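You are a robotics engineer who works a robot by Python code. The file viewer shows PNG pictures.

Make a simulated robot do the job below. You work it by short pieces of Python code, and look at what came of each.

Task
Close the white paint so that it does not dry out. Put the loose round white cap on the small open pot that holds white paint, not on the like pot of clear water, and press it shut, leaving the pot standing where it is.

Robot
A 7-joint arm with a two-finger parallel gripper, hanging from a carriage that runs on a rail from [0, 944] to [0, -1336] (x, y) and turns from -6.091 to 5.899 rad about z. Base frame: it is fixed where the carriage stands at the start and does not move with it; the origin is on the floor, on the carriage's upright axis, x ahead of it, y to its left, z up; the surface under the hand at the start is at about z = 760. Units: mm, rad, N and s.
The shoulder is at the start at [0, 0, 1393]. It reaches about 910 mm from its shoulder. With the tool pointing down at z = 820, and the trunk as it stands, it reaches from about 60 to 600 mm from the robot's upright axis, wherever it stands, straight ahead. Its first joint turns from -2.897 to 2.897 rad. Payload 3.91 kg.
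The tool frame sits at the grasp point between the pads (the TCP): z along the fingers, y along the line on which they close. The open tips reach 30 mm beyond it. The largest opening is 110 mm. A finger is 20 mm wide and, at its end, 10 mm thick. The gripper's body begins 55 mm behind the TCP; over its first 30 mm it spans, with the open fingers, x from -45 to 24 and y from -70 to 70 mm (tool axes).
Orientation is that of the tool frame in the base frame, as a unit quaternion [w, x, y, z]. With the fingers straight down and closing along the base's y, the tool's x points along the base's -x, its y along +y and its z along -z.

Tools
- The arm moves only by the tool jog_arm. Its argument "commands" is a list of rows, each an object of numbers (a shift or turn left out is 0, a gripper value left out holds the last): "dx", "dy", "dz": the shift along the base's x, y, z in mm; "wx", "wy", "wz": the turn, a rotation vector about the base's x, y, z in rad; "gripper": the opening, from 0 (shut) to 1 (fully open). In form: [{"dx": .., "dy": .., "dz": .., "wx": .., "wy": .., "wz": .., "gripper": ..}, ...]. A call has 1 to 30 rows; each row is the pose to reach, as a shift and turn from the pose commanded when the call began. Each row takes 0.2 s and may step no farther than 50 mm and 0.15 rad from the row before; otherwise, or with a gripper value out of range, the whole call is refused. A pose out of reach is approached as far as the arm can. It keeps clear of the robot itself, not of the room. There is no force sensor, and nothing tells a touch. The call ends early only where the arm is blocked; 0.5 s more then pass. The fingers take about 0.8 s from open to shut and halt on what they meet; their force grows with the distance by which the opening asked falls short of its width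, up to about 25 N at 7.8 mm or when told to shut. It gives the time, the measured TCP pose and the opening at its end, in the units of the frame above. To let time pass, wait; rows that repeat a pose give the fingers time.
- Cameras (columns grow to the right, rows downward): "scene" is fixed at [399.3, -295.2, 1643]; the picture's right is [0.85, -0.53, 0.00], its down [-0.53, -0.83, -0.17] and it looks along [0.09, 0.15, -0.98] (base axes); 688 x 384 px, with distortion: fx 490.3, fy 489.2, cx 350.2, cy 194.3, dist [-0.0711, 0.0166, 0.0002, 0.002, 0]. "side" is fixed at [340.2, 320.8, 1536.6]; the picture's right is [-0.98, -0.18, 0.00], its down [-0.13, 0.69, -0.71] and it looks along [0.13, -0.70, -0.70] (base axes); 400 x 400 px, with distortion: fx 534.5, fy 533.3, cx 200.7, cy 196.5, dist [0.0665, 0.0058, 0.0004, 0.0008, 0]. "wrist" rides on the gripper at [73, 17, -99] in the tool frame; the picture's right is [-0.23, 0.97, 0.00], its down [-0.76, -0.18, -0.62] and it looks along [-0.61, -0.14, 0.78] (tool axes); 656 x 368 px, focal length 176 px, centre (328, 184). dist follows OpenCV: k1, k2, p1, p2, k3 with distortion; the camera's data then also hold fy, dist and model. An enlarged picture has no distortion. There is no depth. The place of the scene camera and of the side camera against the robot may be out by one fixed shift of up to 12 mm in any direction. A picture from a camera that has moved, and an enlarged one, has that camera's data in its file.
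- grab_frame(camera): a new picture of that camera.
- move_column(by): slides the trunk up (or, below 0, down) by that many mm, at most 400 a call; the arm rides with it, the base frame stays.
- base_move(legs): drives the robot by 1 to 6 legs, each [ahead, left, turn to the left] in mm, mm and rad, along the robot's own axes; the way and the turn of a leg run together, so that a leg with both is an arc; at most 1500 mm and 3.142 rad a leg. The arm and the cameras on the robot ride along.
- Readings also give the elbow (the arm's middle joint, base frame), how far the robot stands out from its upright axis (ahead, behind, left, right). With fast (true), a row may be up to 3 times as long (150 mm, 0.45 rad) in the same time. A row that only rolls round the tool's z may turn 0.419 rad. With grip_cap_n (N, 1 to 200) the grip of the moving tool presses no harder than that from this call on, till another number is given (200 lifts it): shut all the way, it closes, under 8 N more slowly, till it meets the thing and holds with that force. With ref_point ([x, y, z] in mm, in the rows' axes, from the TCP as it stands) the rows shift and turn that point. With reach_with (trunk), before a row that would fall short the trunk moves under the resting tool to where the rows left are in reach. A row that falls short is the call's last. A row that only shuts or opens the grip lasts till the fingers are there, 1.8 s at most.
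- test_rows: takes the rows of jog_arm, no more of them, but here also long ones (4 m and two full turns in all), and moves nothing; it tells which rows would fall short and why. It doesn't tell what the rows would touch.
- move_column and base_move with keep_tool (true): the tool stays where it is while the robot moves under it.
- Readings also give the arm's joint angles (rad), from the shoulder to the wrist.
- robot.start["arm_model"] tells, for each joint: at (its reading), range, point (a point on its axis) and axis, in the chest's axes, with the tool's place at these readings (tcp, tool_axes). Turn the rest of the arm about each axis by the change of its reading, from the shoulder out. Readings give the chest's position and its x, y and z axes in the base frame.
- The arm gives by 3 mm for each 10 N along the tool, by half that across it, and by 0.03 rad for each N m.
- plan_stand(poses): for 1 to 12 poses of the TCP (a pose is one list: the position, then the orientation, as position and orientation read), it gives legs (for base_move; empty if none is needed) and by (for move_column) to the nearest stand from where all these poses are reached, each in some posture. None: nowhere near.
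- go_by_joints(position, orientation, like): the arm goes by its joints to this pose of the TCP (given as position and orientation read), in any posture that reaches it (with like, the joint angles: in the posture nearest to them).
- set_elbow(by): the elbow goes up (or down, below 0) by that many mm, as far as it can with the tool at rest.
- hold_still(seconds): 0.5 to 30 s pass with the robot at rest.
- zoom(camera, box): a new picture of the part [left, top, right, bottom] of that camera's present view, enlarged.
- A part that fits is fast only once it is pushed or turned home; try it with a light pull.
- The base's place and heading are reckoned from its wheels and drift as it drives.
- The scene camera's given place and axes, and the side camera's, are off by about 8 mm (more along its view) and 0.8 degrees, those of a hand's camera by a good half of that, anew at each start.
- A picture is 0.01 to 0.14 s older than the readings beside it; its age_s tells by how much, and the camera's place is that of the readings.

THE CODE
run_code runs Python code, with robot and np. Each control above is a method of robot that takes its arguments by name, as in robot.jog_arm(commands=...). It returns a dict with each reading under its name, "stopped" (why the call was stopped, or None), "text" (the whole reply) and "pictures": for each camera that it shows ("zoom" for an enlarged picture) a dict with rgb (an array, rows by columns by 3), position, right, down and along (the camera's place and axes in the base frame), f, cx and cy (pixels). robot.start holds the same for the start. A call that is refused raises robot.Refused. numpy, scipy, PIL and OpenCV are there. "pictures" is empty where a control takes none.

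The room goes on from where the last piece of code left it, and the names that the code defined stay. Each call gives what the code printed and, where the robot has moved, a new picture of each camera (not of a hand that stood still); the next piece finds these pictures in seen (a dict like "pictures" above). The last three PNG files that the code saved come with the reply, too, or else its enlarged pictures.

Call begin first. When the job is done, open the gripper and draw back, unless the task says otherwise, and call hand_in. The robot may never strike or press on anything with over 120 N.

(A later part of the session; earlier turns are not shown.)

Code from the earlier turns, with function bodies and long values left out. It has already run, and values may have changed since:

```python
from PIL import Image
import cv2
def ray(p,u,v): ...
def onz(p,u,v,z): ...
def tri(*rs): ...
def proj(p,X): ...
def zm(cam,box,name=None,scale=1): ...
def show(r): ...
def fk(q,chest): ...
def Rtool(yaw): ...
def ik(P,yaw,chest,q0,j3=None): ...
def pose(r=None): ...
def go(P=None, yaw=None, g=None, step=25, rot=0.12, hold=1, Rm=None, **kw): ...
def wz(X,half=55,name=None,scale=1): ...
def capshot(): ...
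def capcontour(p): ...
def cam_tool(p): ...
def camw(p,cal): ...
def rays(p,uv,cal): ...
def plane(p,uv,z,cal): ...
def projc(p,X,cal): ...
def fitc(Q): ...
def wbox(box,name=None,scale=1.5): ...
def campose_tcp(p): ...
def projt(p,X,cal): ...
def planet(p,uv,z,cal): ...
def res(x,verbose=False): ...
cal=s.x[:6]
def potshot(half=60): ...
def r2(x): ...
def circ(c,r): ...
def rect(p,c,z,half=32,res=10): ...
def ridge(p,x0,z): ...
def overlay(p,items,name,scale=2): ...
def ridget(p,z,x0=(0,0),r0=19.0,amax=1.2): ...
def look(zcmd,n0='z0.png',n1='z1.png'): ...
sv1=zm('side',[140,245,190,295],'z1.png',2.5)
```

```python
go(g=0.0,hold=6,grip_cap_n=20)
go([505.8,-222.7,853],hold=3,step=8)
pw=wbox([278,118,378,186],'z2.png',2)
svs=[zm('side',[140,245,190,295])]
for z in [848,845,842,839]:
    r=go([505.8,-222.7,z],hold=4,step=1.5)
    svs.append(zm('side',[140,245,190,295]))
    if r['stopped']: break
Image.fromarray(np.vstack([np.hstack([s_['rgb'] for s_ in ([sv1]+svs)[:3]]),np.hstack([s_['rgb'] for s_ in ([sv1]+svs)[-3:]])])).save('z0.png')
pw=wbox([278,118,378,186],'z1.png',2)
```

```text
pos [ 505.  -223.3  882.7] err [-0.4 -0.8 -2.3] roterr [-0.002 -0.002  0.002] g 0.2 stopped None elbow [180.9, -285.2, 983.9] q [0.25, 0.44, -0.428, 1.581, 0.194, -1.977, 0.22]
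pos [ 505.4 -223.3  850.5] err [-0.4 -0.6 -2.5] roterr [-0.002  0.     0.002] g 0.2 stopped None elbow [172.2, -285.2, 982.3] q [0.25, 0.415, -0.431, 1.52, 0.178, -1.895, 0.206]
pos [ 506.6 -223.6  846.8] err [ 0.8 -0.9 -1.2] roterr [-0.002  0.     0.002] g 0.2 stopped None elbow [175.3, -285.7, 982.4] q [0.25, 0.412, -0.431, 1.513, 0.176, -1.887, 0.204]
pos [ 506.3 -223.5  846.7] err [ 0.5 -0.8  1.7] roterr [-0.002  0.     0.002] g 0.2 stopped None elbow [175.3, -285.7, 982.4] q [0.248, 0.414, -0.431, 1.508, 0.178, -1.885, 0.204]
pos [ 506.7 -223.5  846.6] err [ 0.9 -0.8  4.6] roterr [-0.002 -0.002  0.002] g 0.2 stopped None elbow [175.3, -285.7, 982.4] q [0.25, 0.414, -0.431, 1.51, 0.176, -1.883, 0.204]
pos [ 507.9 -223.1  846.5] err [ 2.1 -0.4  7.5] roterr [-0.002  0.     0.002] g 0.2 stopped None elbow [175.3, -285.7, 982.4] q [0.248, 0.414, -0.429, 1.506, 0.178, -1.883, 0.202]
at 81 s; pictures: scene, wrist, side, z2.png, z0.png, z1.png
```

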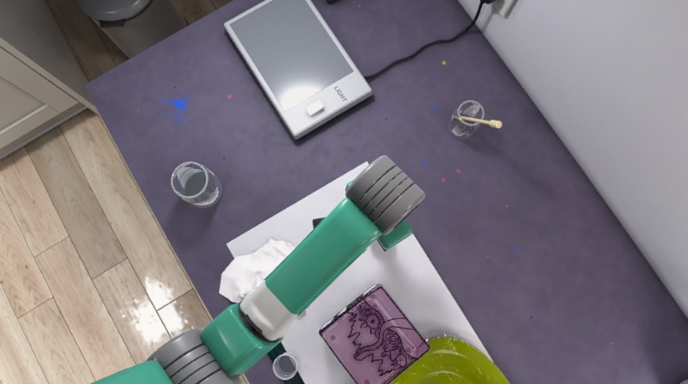

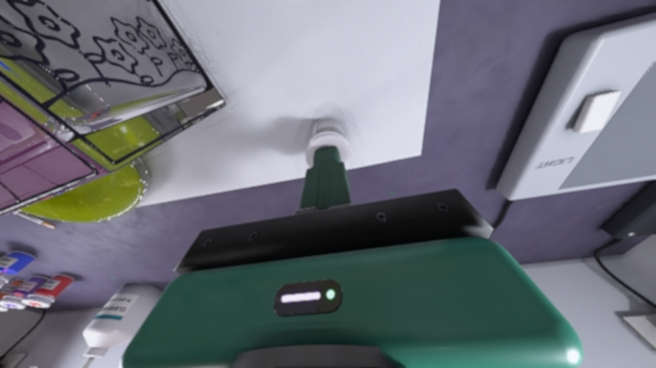

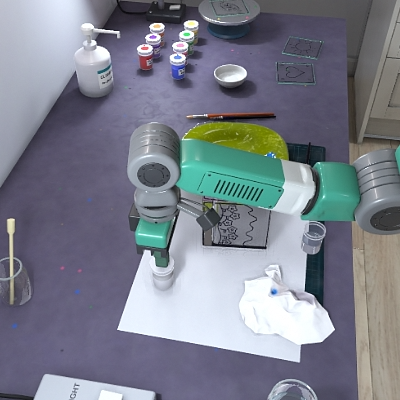

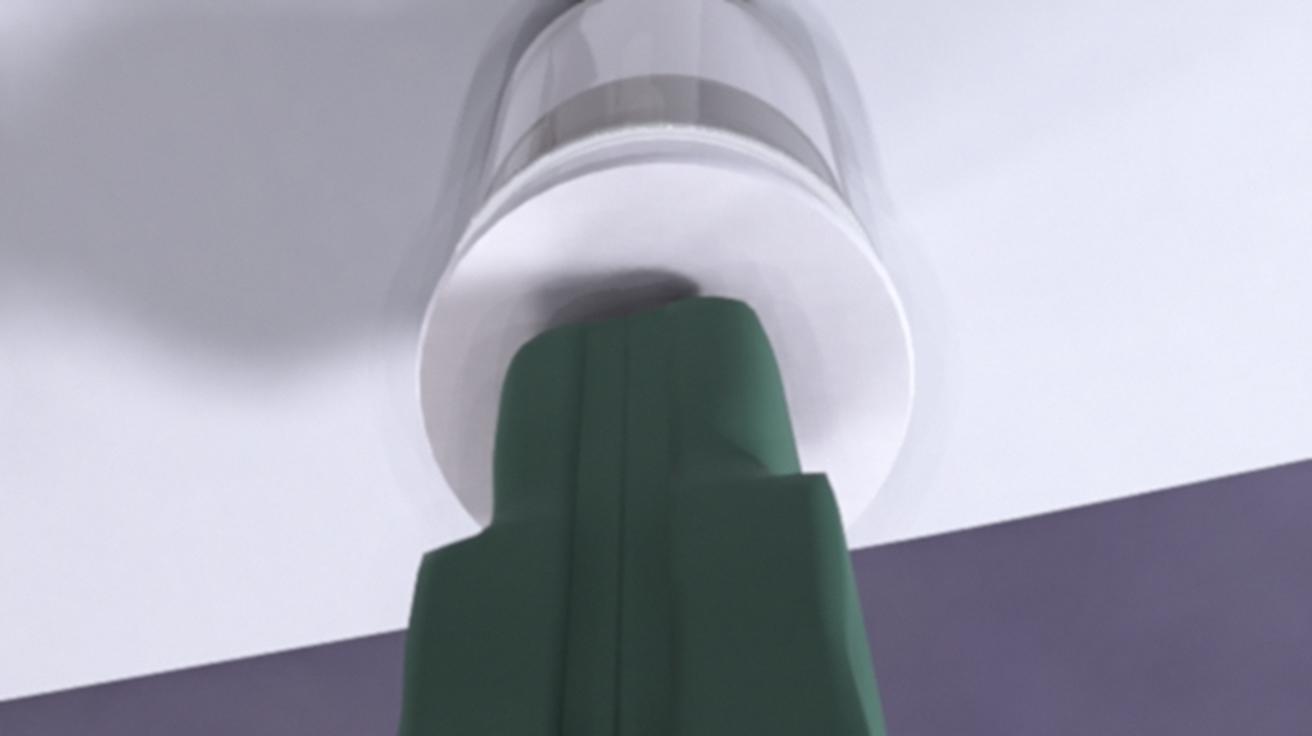

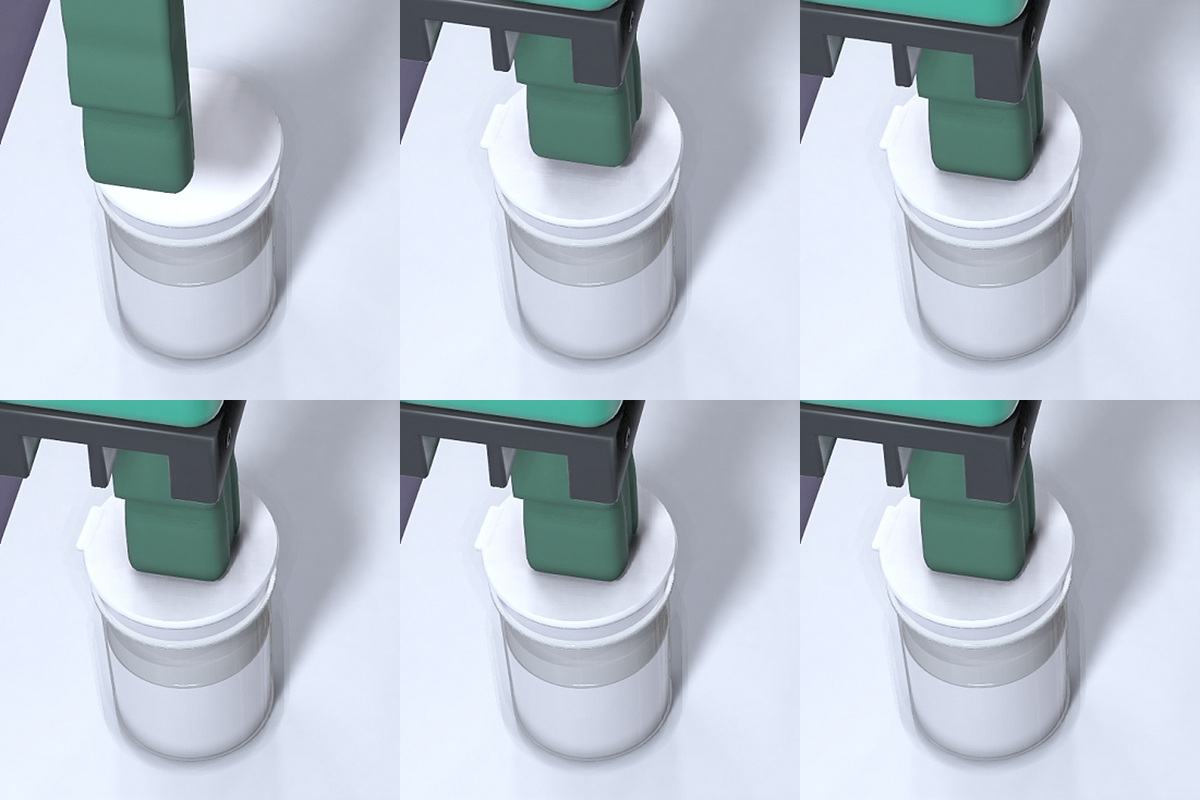

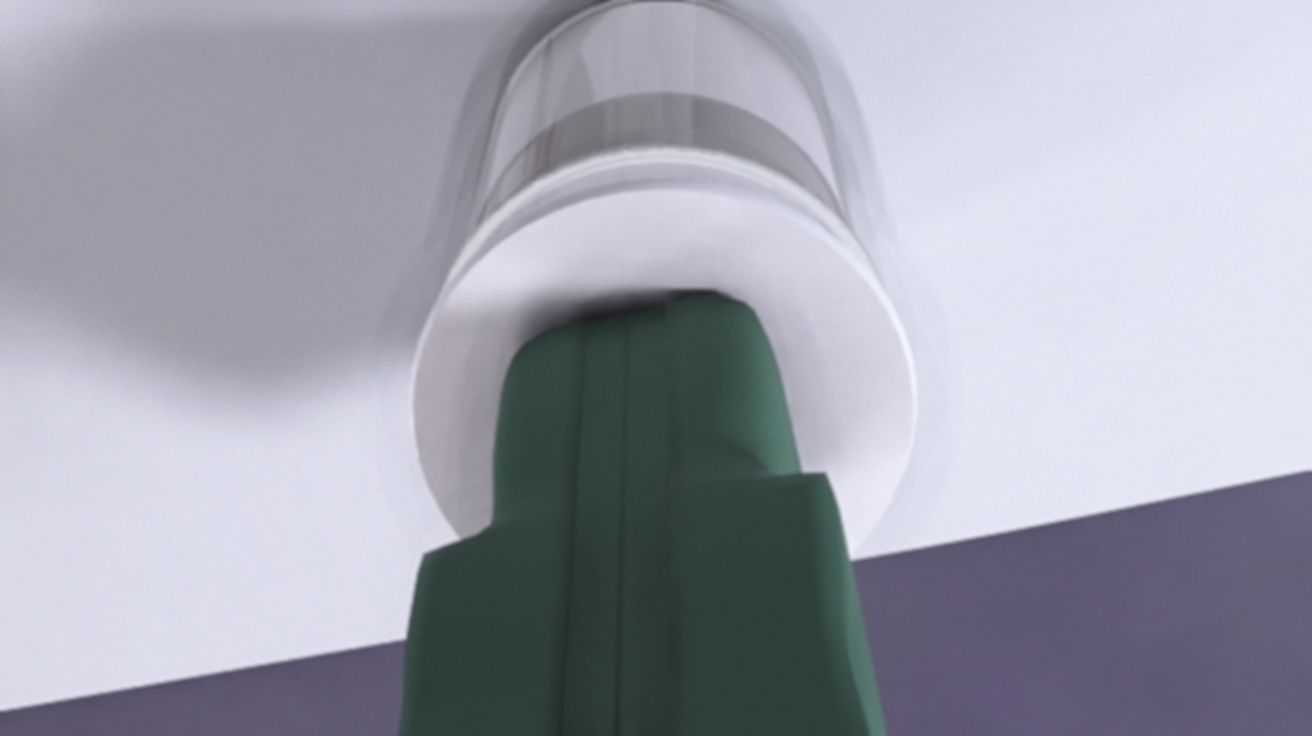

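```python
svs=[]
for x,z in [(505.3,837),(504.9,835)]:
    r=go([x,-222.7,z],hold=5,step=1.0)
    svs.append(zm('side',[140,245,190,295]))
    if r['stopped']: break
print(r['text'])
if not r['stopped']:
    go([505.8,-222.7,848],hold=1,step=2)
    go([505.8,-222.7,885],hold=3,step=8)
    svs.append(zm('side',[140,245,190,295],'z1.png',2.5))
Image.fromarray(np.hstack([s_['rgb'] for s_ in svs])).save('z0.png')
p3=wz([506,-223,815],half=55,name='z2.png',scale=2)
```

```text
pos [ 508.4 -223.   846.5] err [ 3.1 -0.3  9.5] roterr [-0.002 -0.002  0.002] g 0.2 stopped None elbow [175.3, -285.7, 982.4] q [0.248, 0.414, -0.429, 1.506, 0.176, -1.881, 0.204]
pos [ 508.6 -223.   846.8] err [ 3.7 -0.3 11.8] roterr [ 0.    -0.006  0.002] g 0.2 stopped None elbow [175.3, -285.7, 982.4] q [0.248, 0.414, -0.431, 1.508, 0.175, -1.88, 0.204]
time: 84.8
position: [508.6, -223.0, 846.8]
orientation: [0.003, -0.001, 1.0, 0.0]
gripper_width: 0.2
joint angles: [0.248, 0.414, -0.431, 1.508, 0.175, -1.88, 0.204]
elbow: [175.3, -285.7, 982.4]
joints allow a turn about the tool's z of: [2.967, -3.84]
trunk travel left (down, up): [-296.0, 284.0]
robot x, y, heading: [-1.1, -254.9, -0.001]
stands out: [553.0, 94.0, 94.0, 128.0]
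chest position: [1.6, -259.1, 1293.5]
chest axes: [[1.0, 0.0015, 0.0012], [-0.0015, 1.0, 0.0], [-0.0012, 0.0, 1.0]]
pos [ 506.8 -223.8  847.2] err [ 1.  -1.1 -0.8] roterr [ 0.002 -0.002  0.002] g 0.2 stopped None elbow [173.4, -285.4, 982.2] q [0.248, 0.412, -0.429, 1.513, 0.176, -1.887, 0.204]
pos [ 506.2 -222.7  885.2] err [0.4 0.  0.2] roterr [ 0.002 -0.002  0.002] g 0.2 stopped None elbow [180.6, -283.5, 987.3] q [0.241, 0.443, -0.417, 1.58, 0.19, -1.981, 0.215]
at 88 s; pictures: scene, wrist, side, z1.png, z0.png, z2.png
```

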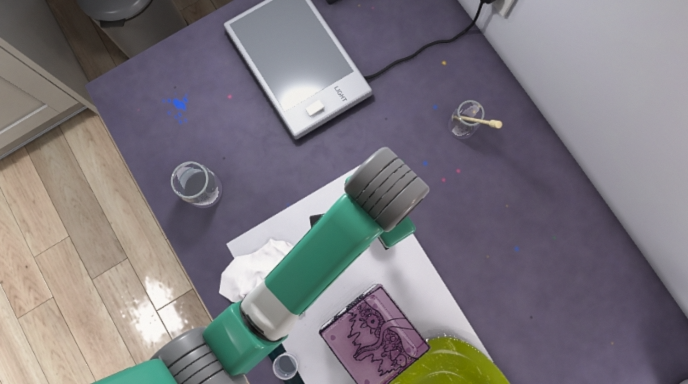

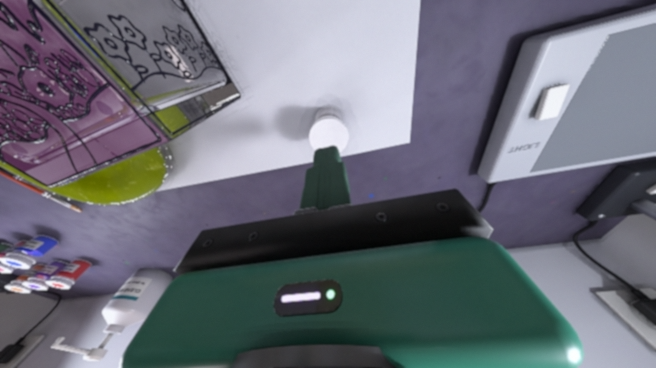

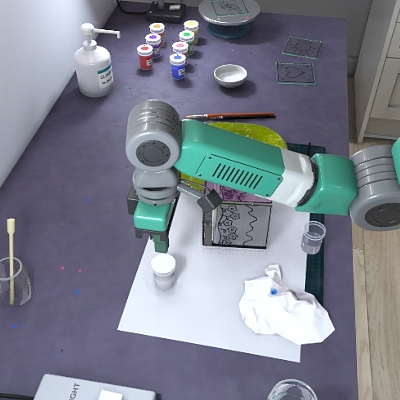

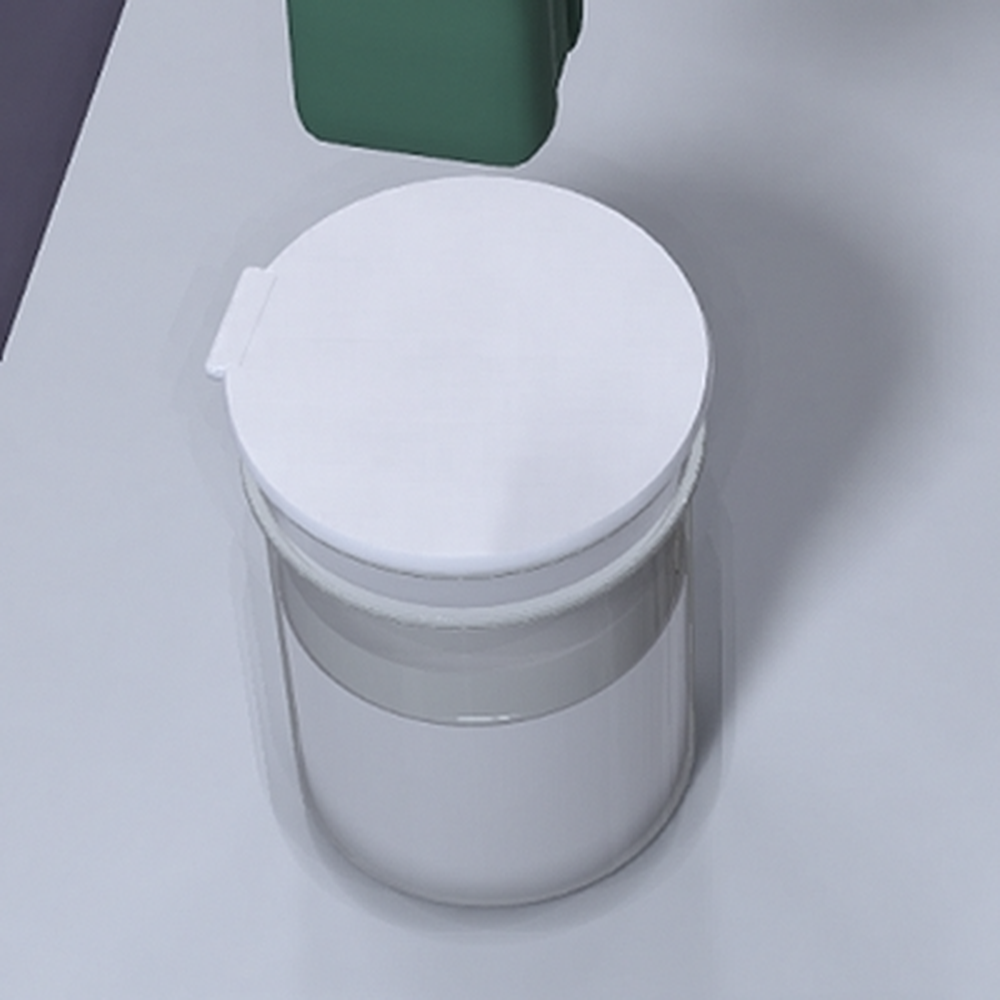

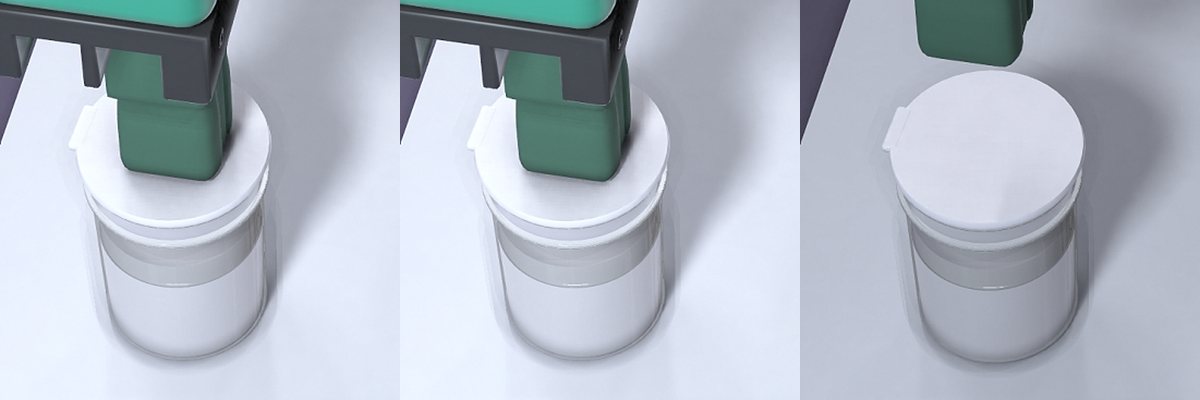

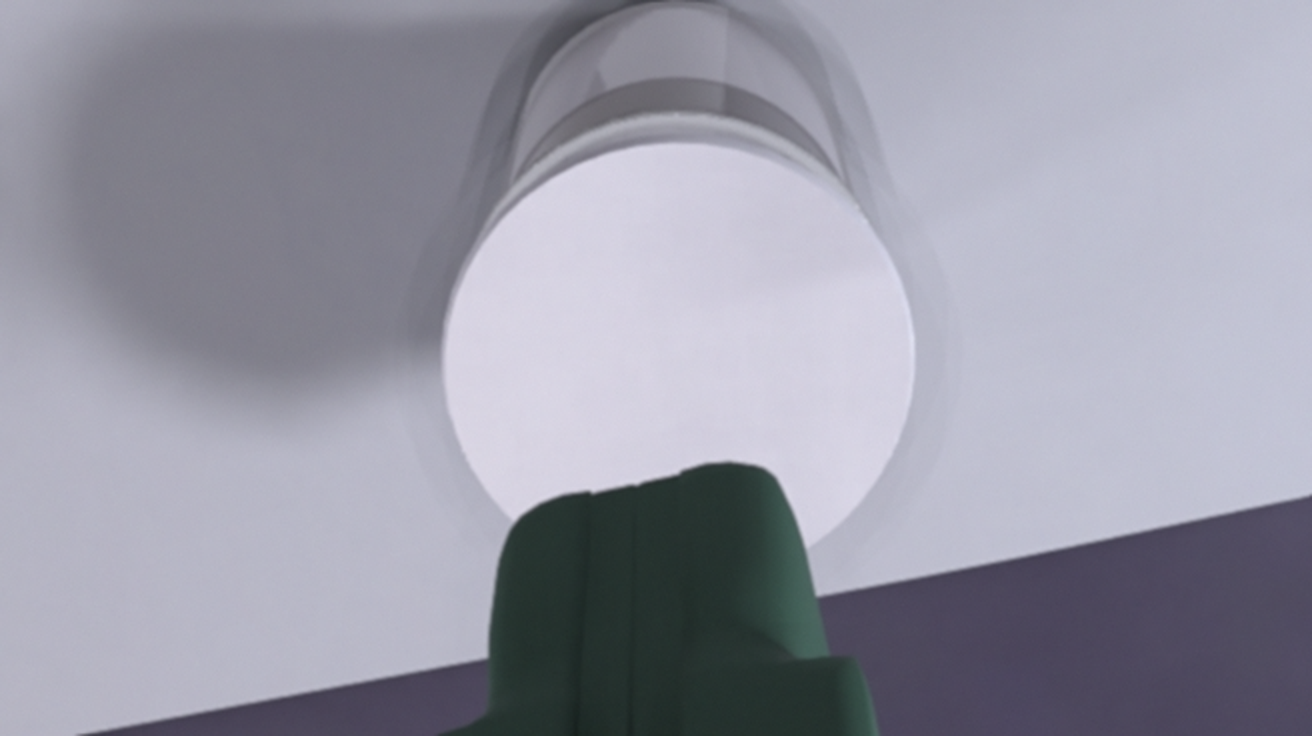

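```python
go(g=0.5,hold=5)
go([505.5,-222.1,852],hold=1,step=8)
go([505.5,-222.1,845.5],hold=4,step=2)
pa=wbox([278,118,378,186],'z0.png',2)
overlay(pa,[(projt(pa,circ([0,0,27.5],20.45),cal),(0,0,255))],'z0.png')
sa=zm('side',[140,245,190,295],'z1.png',2.5)
```

```text
pos [ 506.2 -222.8  885.3] err [ 0.4 -0.1  0.3] roterr [0.002 0.    0.002] g 55.5 stopped None elbow [180.6, -283.5, 987.3] q [0.241, 0.443, -0.417, 1.58, 0.19, -1.981, 0.216]
pos [ 505.1 -221.5  850.6] err [-0.4  0.6 -1.4] roterr [0.002 0.    0.002] g 55.5 stopped None elbow [173.1, -284.3, 981.8] q [0.241, 0.412, -0.421, 1.522, 0.173, -1.897, 0.204]
pos [ 504.7 -221.5  844.6] err [-0.8  0.6 -0.9] roterr [0.002 0.    0.002] g 55.5 stopped None elbow [172.0, -286.6, 980.0] q [0.241, 0.407, -0.421, 1.51, 0.171, -1.88, 0.202]
at 93 s; pictures: scene, wrist, side, z0.png, z1.png
```

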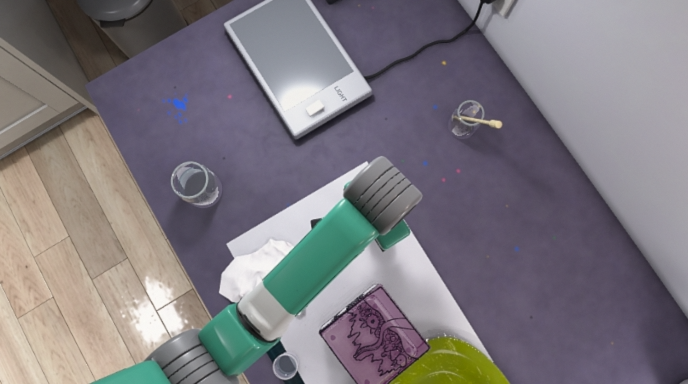

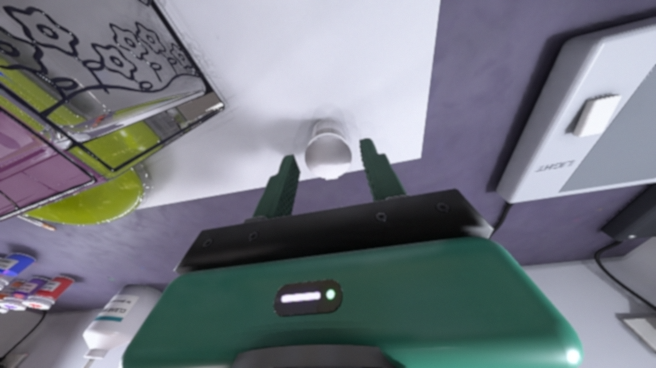

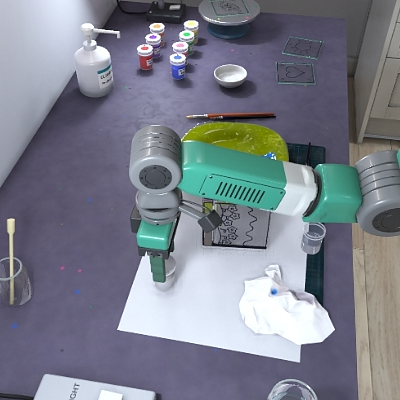

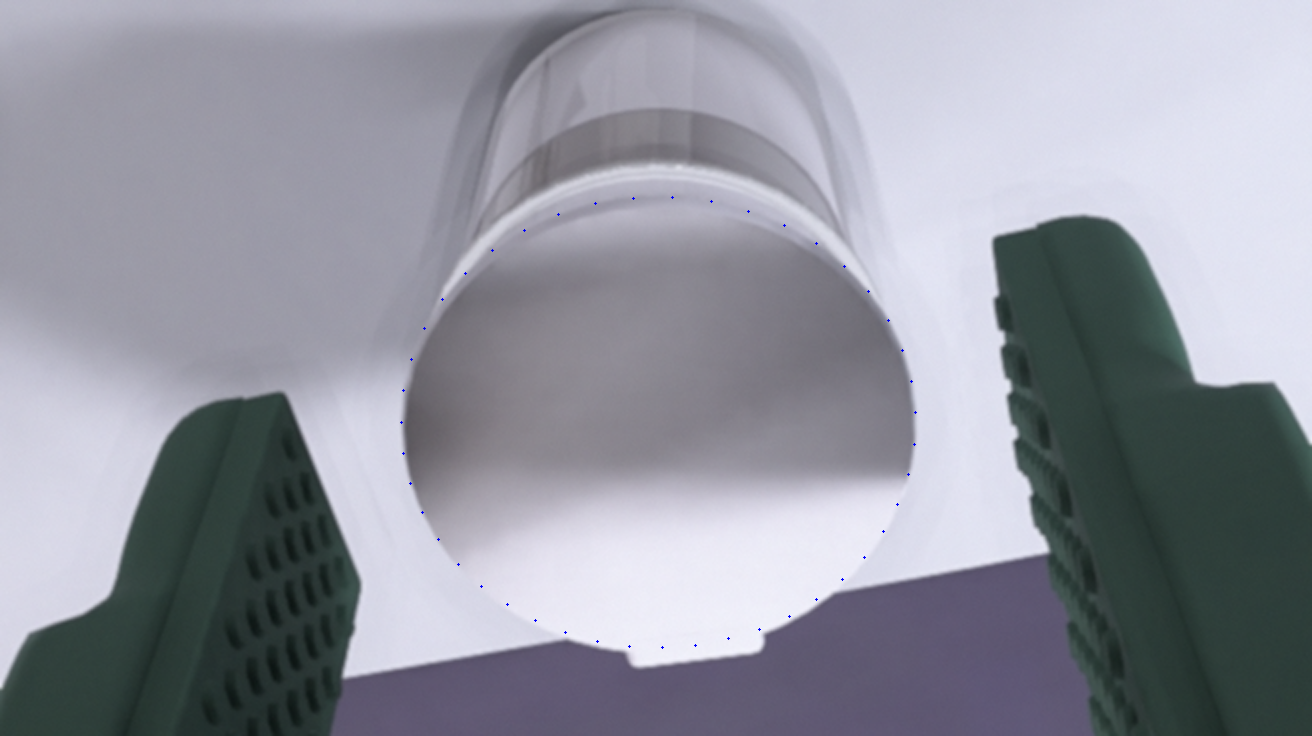

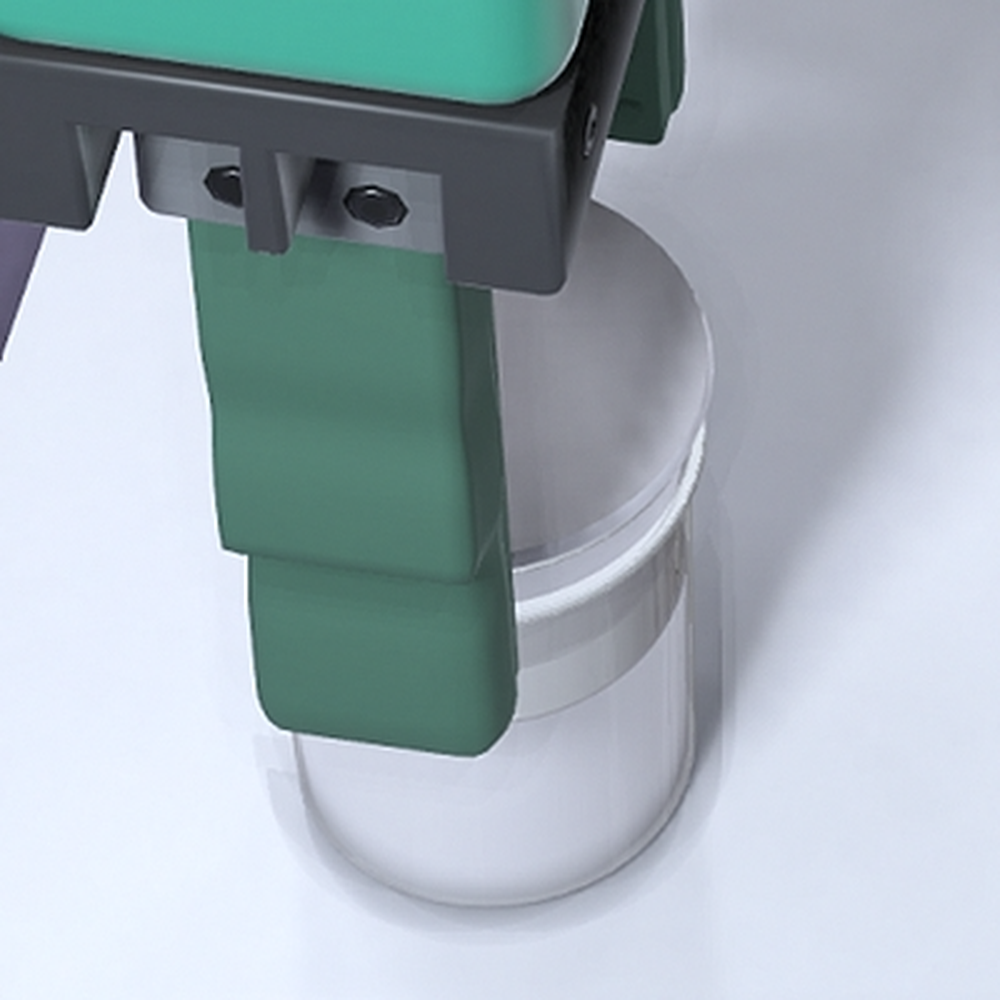

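```python
go(g=0.0,hold=7,grip_cap_n=5)
sb=zm('side',[140,245,190,295]); pb=wbox([278,118,378,186])
go([505.5,-222.1,848.0],hold=4,step=1)
sc=zm('side',[140,245,190,295]); pc=wbox([278,118,378,186])
im=np.hstack([cv2.resize(s_['rgb'],None,fx=1.7,fy=1.7,interpolation=cv2.INTER_CUBIC) for s_ in (sb,sc)])
for y in range(380,640,40): im[y,::6]=(255,0,0)
Image.fromarray(im).save('z0.png')
Image.fromarray(np.hstack([pb['rgb'],pc['rgb']])).save('z1.png')
```

```text
pos [ 505.1 -221.7  844.5] err [-0.4  0.4 -1. ] roterr [0.002 0.    0.002] g 40.5 stopped None elbow [172.3, -282.6, 979.8] q [0.241, 0.408, -0.421, 1.508, 0.171, -1.878, 0.201]
pos [ 505.3 -221.8  846.7] err [-0.2  0.3 -1.3] roterr [0.002 0.    0.002] g 40.5 stopped None elbow [172.3, -282.6, 979.8] q [0.241, 0.408, -0.421, 1.513, 0.171, -1.885, 0.202]
at 98 s; pictures: scene, wrist, side, z0.png, z1.png
```

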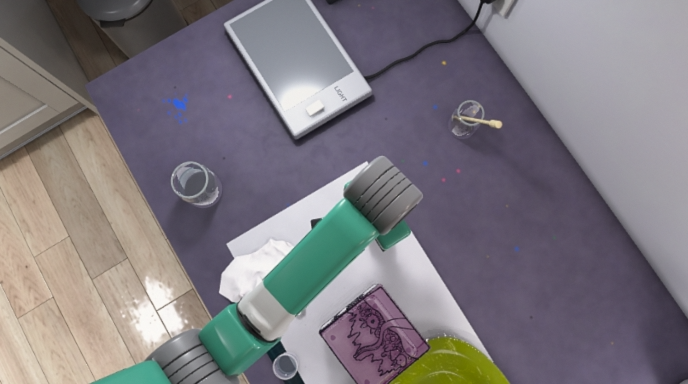

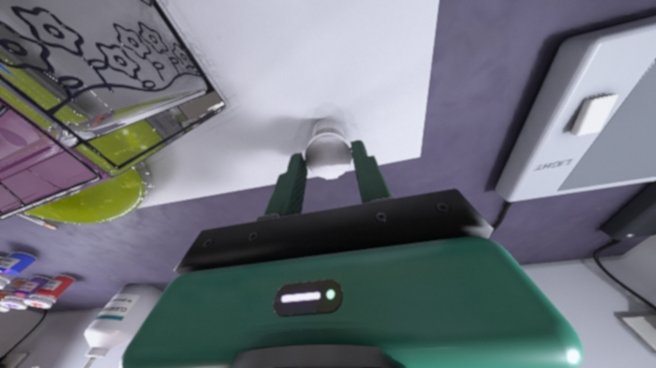

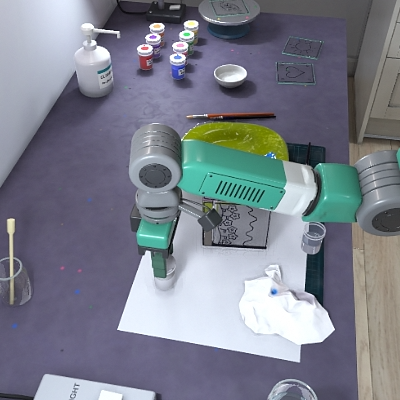

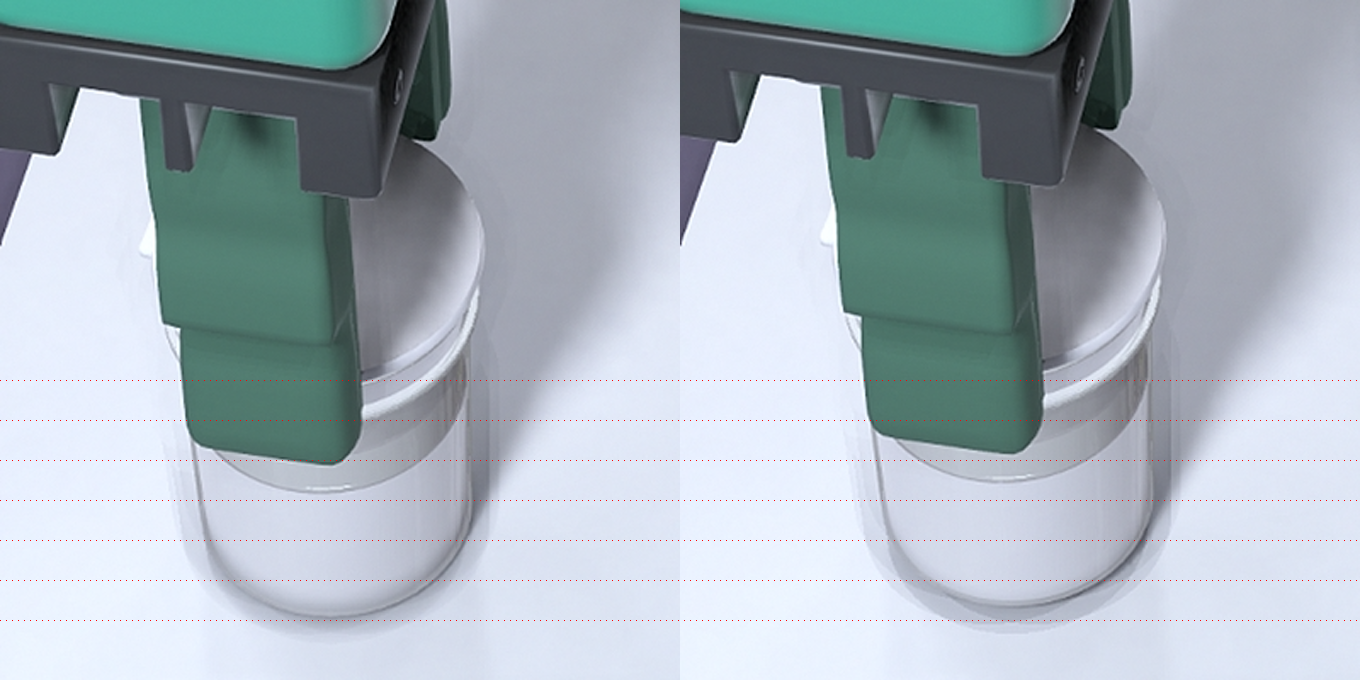

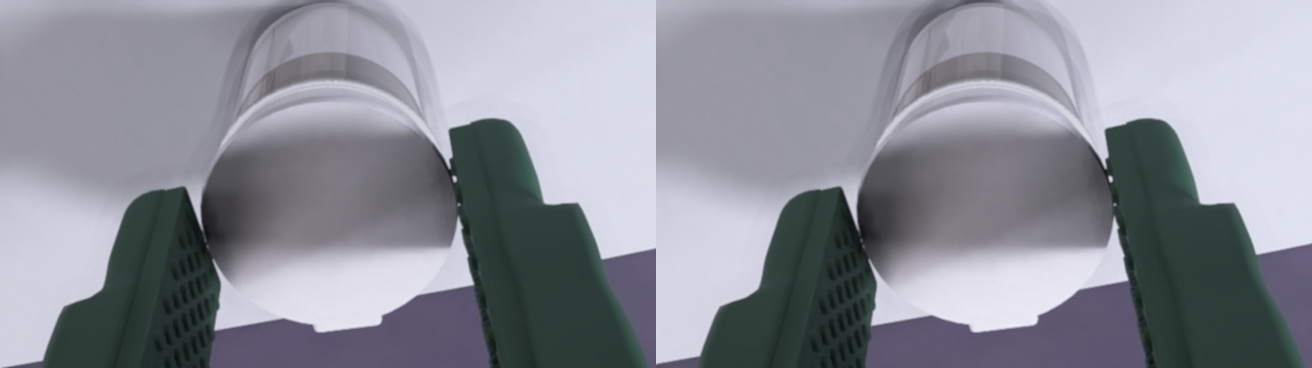

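```python
go([505.5,-222.1,845.2],hold=4,step=1)
go(g=0.6,hold=6)
go([505.5,-222.1,885],hold=0,step=10)
go([560,-215,940],g=1.0,hold=3,step=15,grip_cap_n=200)
sf=zm('side',[135,245,195,305],'z0.png',2)
pf=wz([506,-223,810],half=65,name='z1.png',scale=1.5)
```

```text
pos [ 506.9 -224.2  844.7] err [ 1.4 -2.1 -0.5] roterr [0.002 0.    0.002] g 40.5 stopped None elbow [172.3, -282.6, 979.8] q [0.241, 0.41, -0.421, 1.506, 0.171, -1.878, 0.201]
pos [ 506.8 -224.2  844.6] err [ 1.3 -2.1 -0.6] roterr [0.002 0.    0.002] g 65.6 stopped None elbow [172.3, -282.6, 979.8] q [0.241, 0.41, -0.421, 1.506, 0.171, -1.878, 0.201]
pos [ 504.5 -222.3  884.1] err [-1.  -0.2 -0.9] roterr [ 0.002 -0.002  0.002] g 65.6 stopped None elbow [178.7, -286.2, 985.3] q [0.234, 0.438, -0.408, 1.581, 0.183, -1.981, 0.215]
pos [ 561.3 -215.3  937.1] err [ 1.3 -0.3 -2.9] roterr [0.    0.    0.002] g 109.7 stopped None elbow [239.2, -285.4, 1029.7] q [0.166, 0.646, -0.372, 1.41, 0.243, -2.011, 0.241]
at 104 s; pictures: scene, wrist, side, z0.png, z1.png
```

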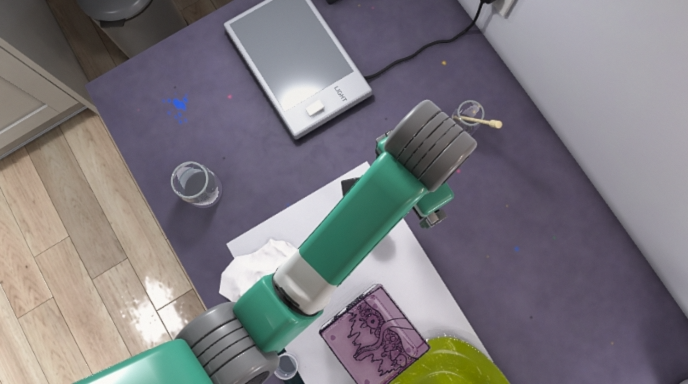

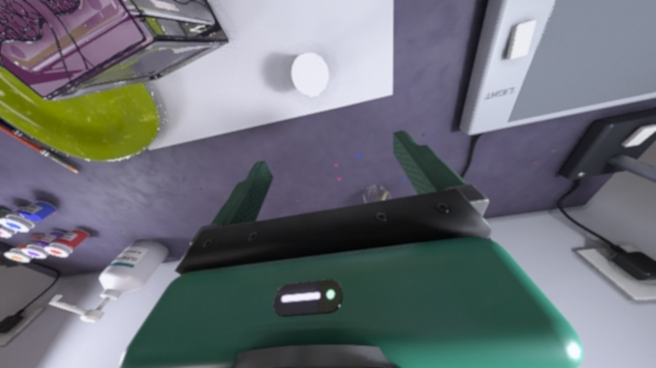

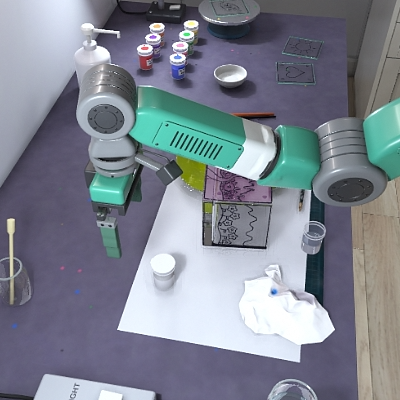

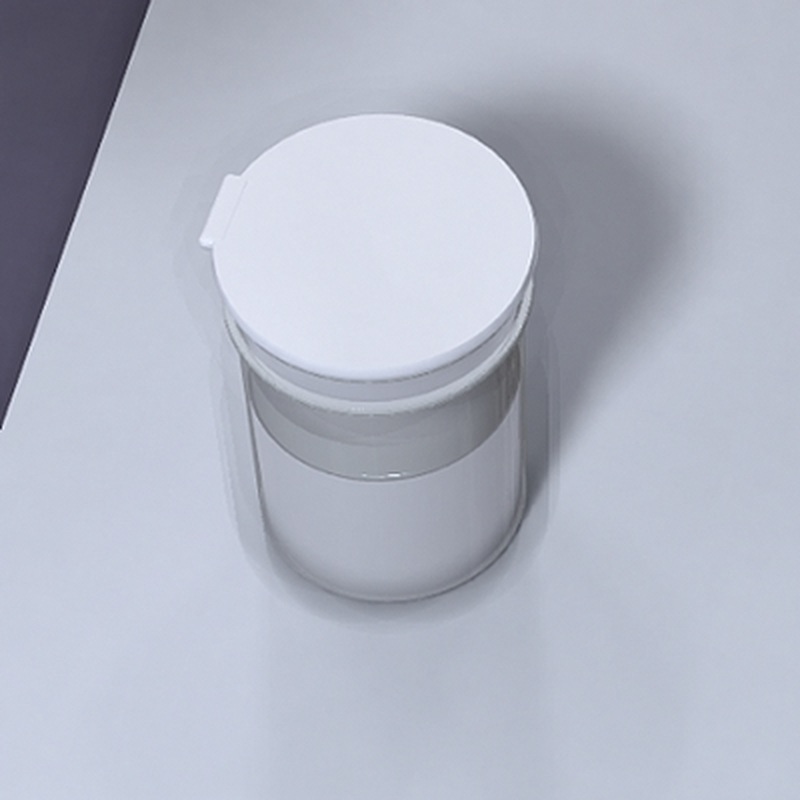

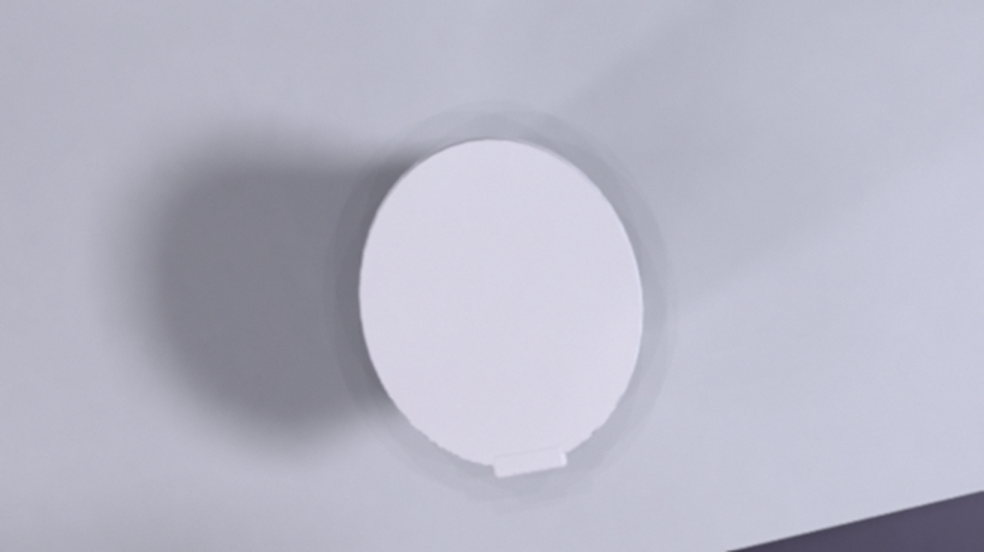

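Request:
hand_in()

```text
Handed in.
```

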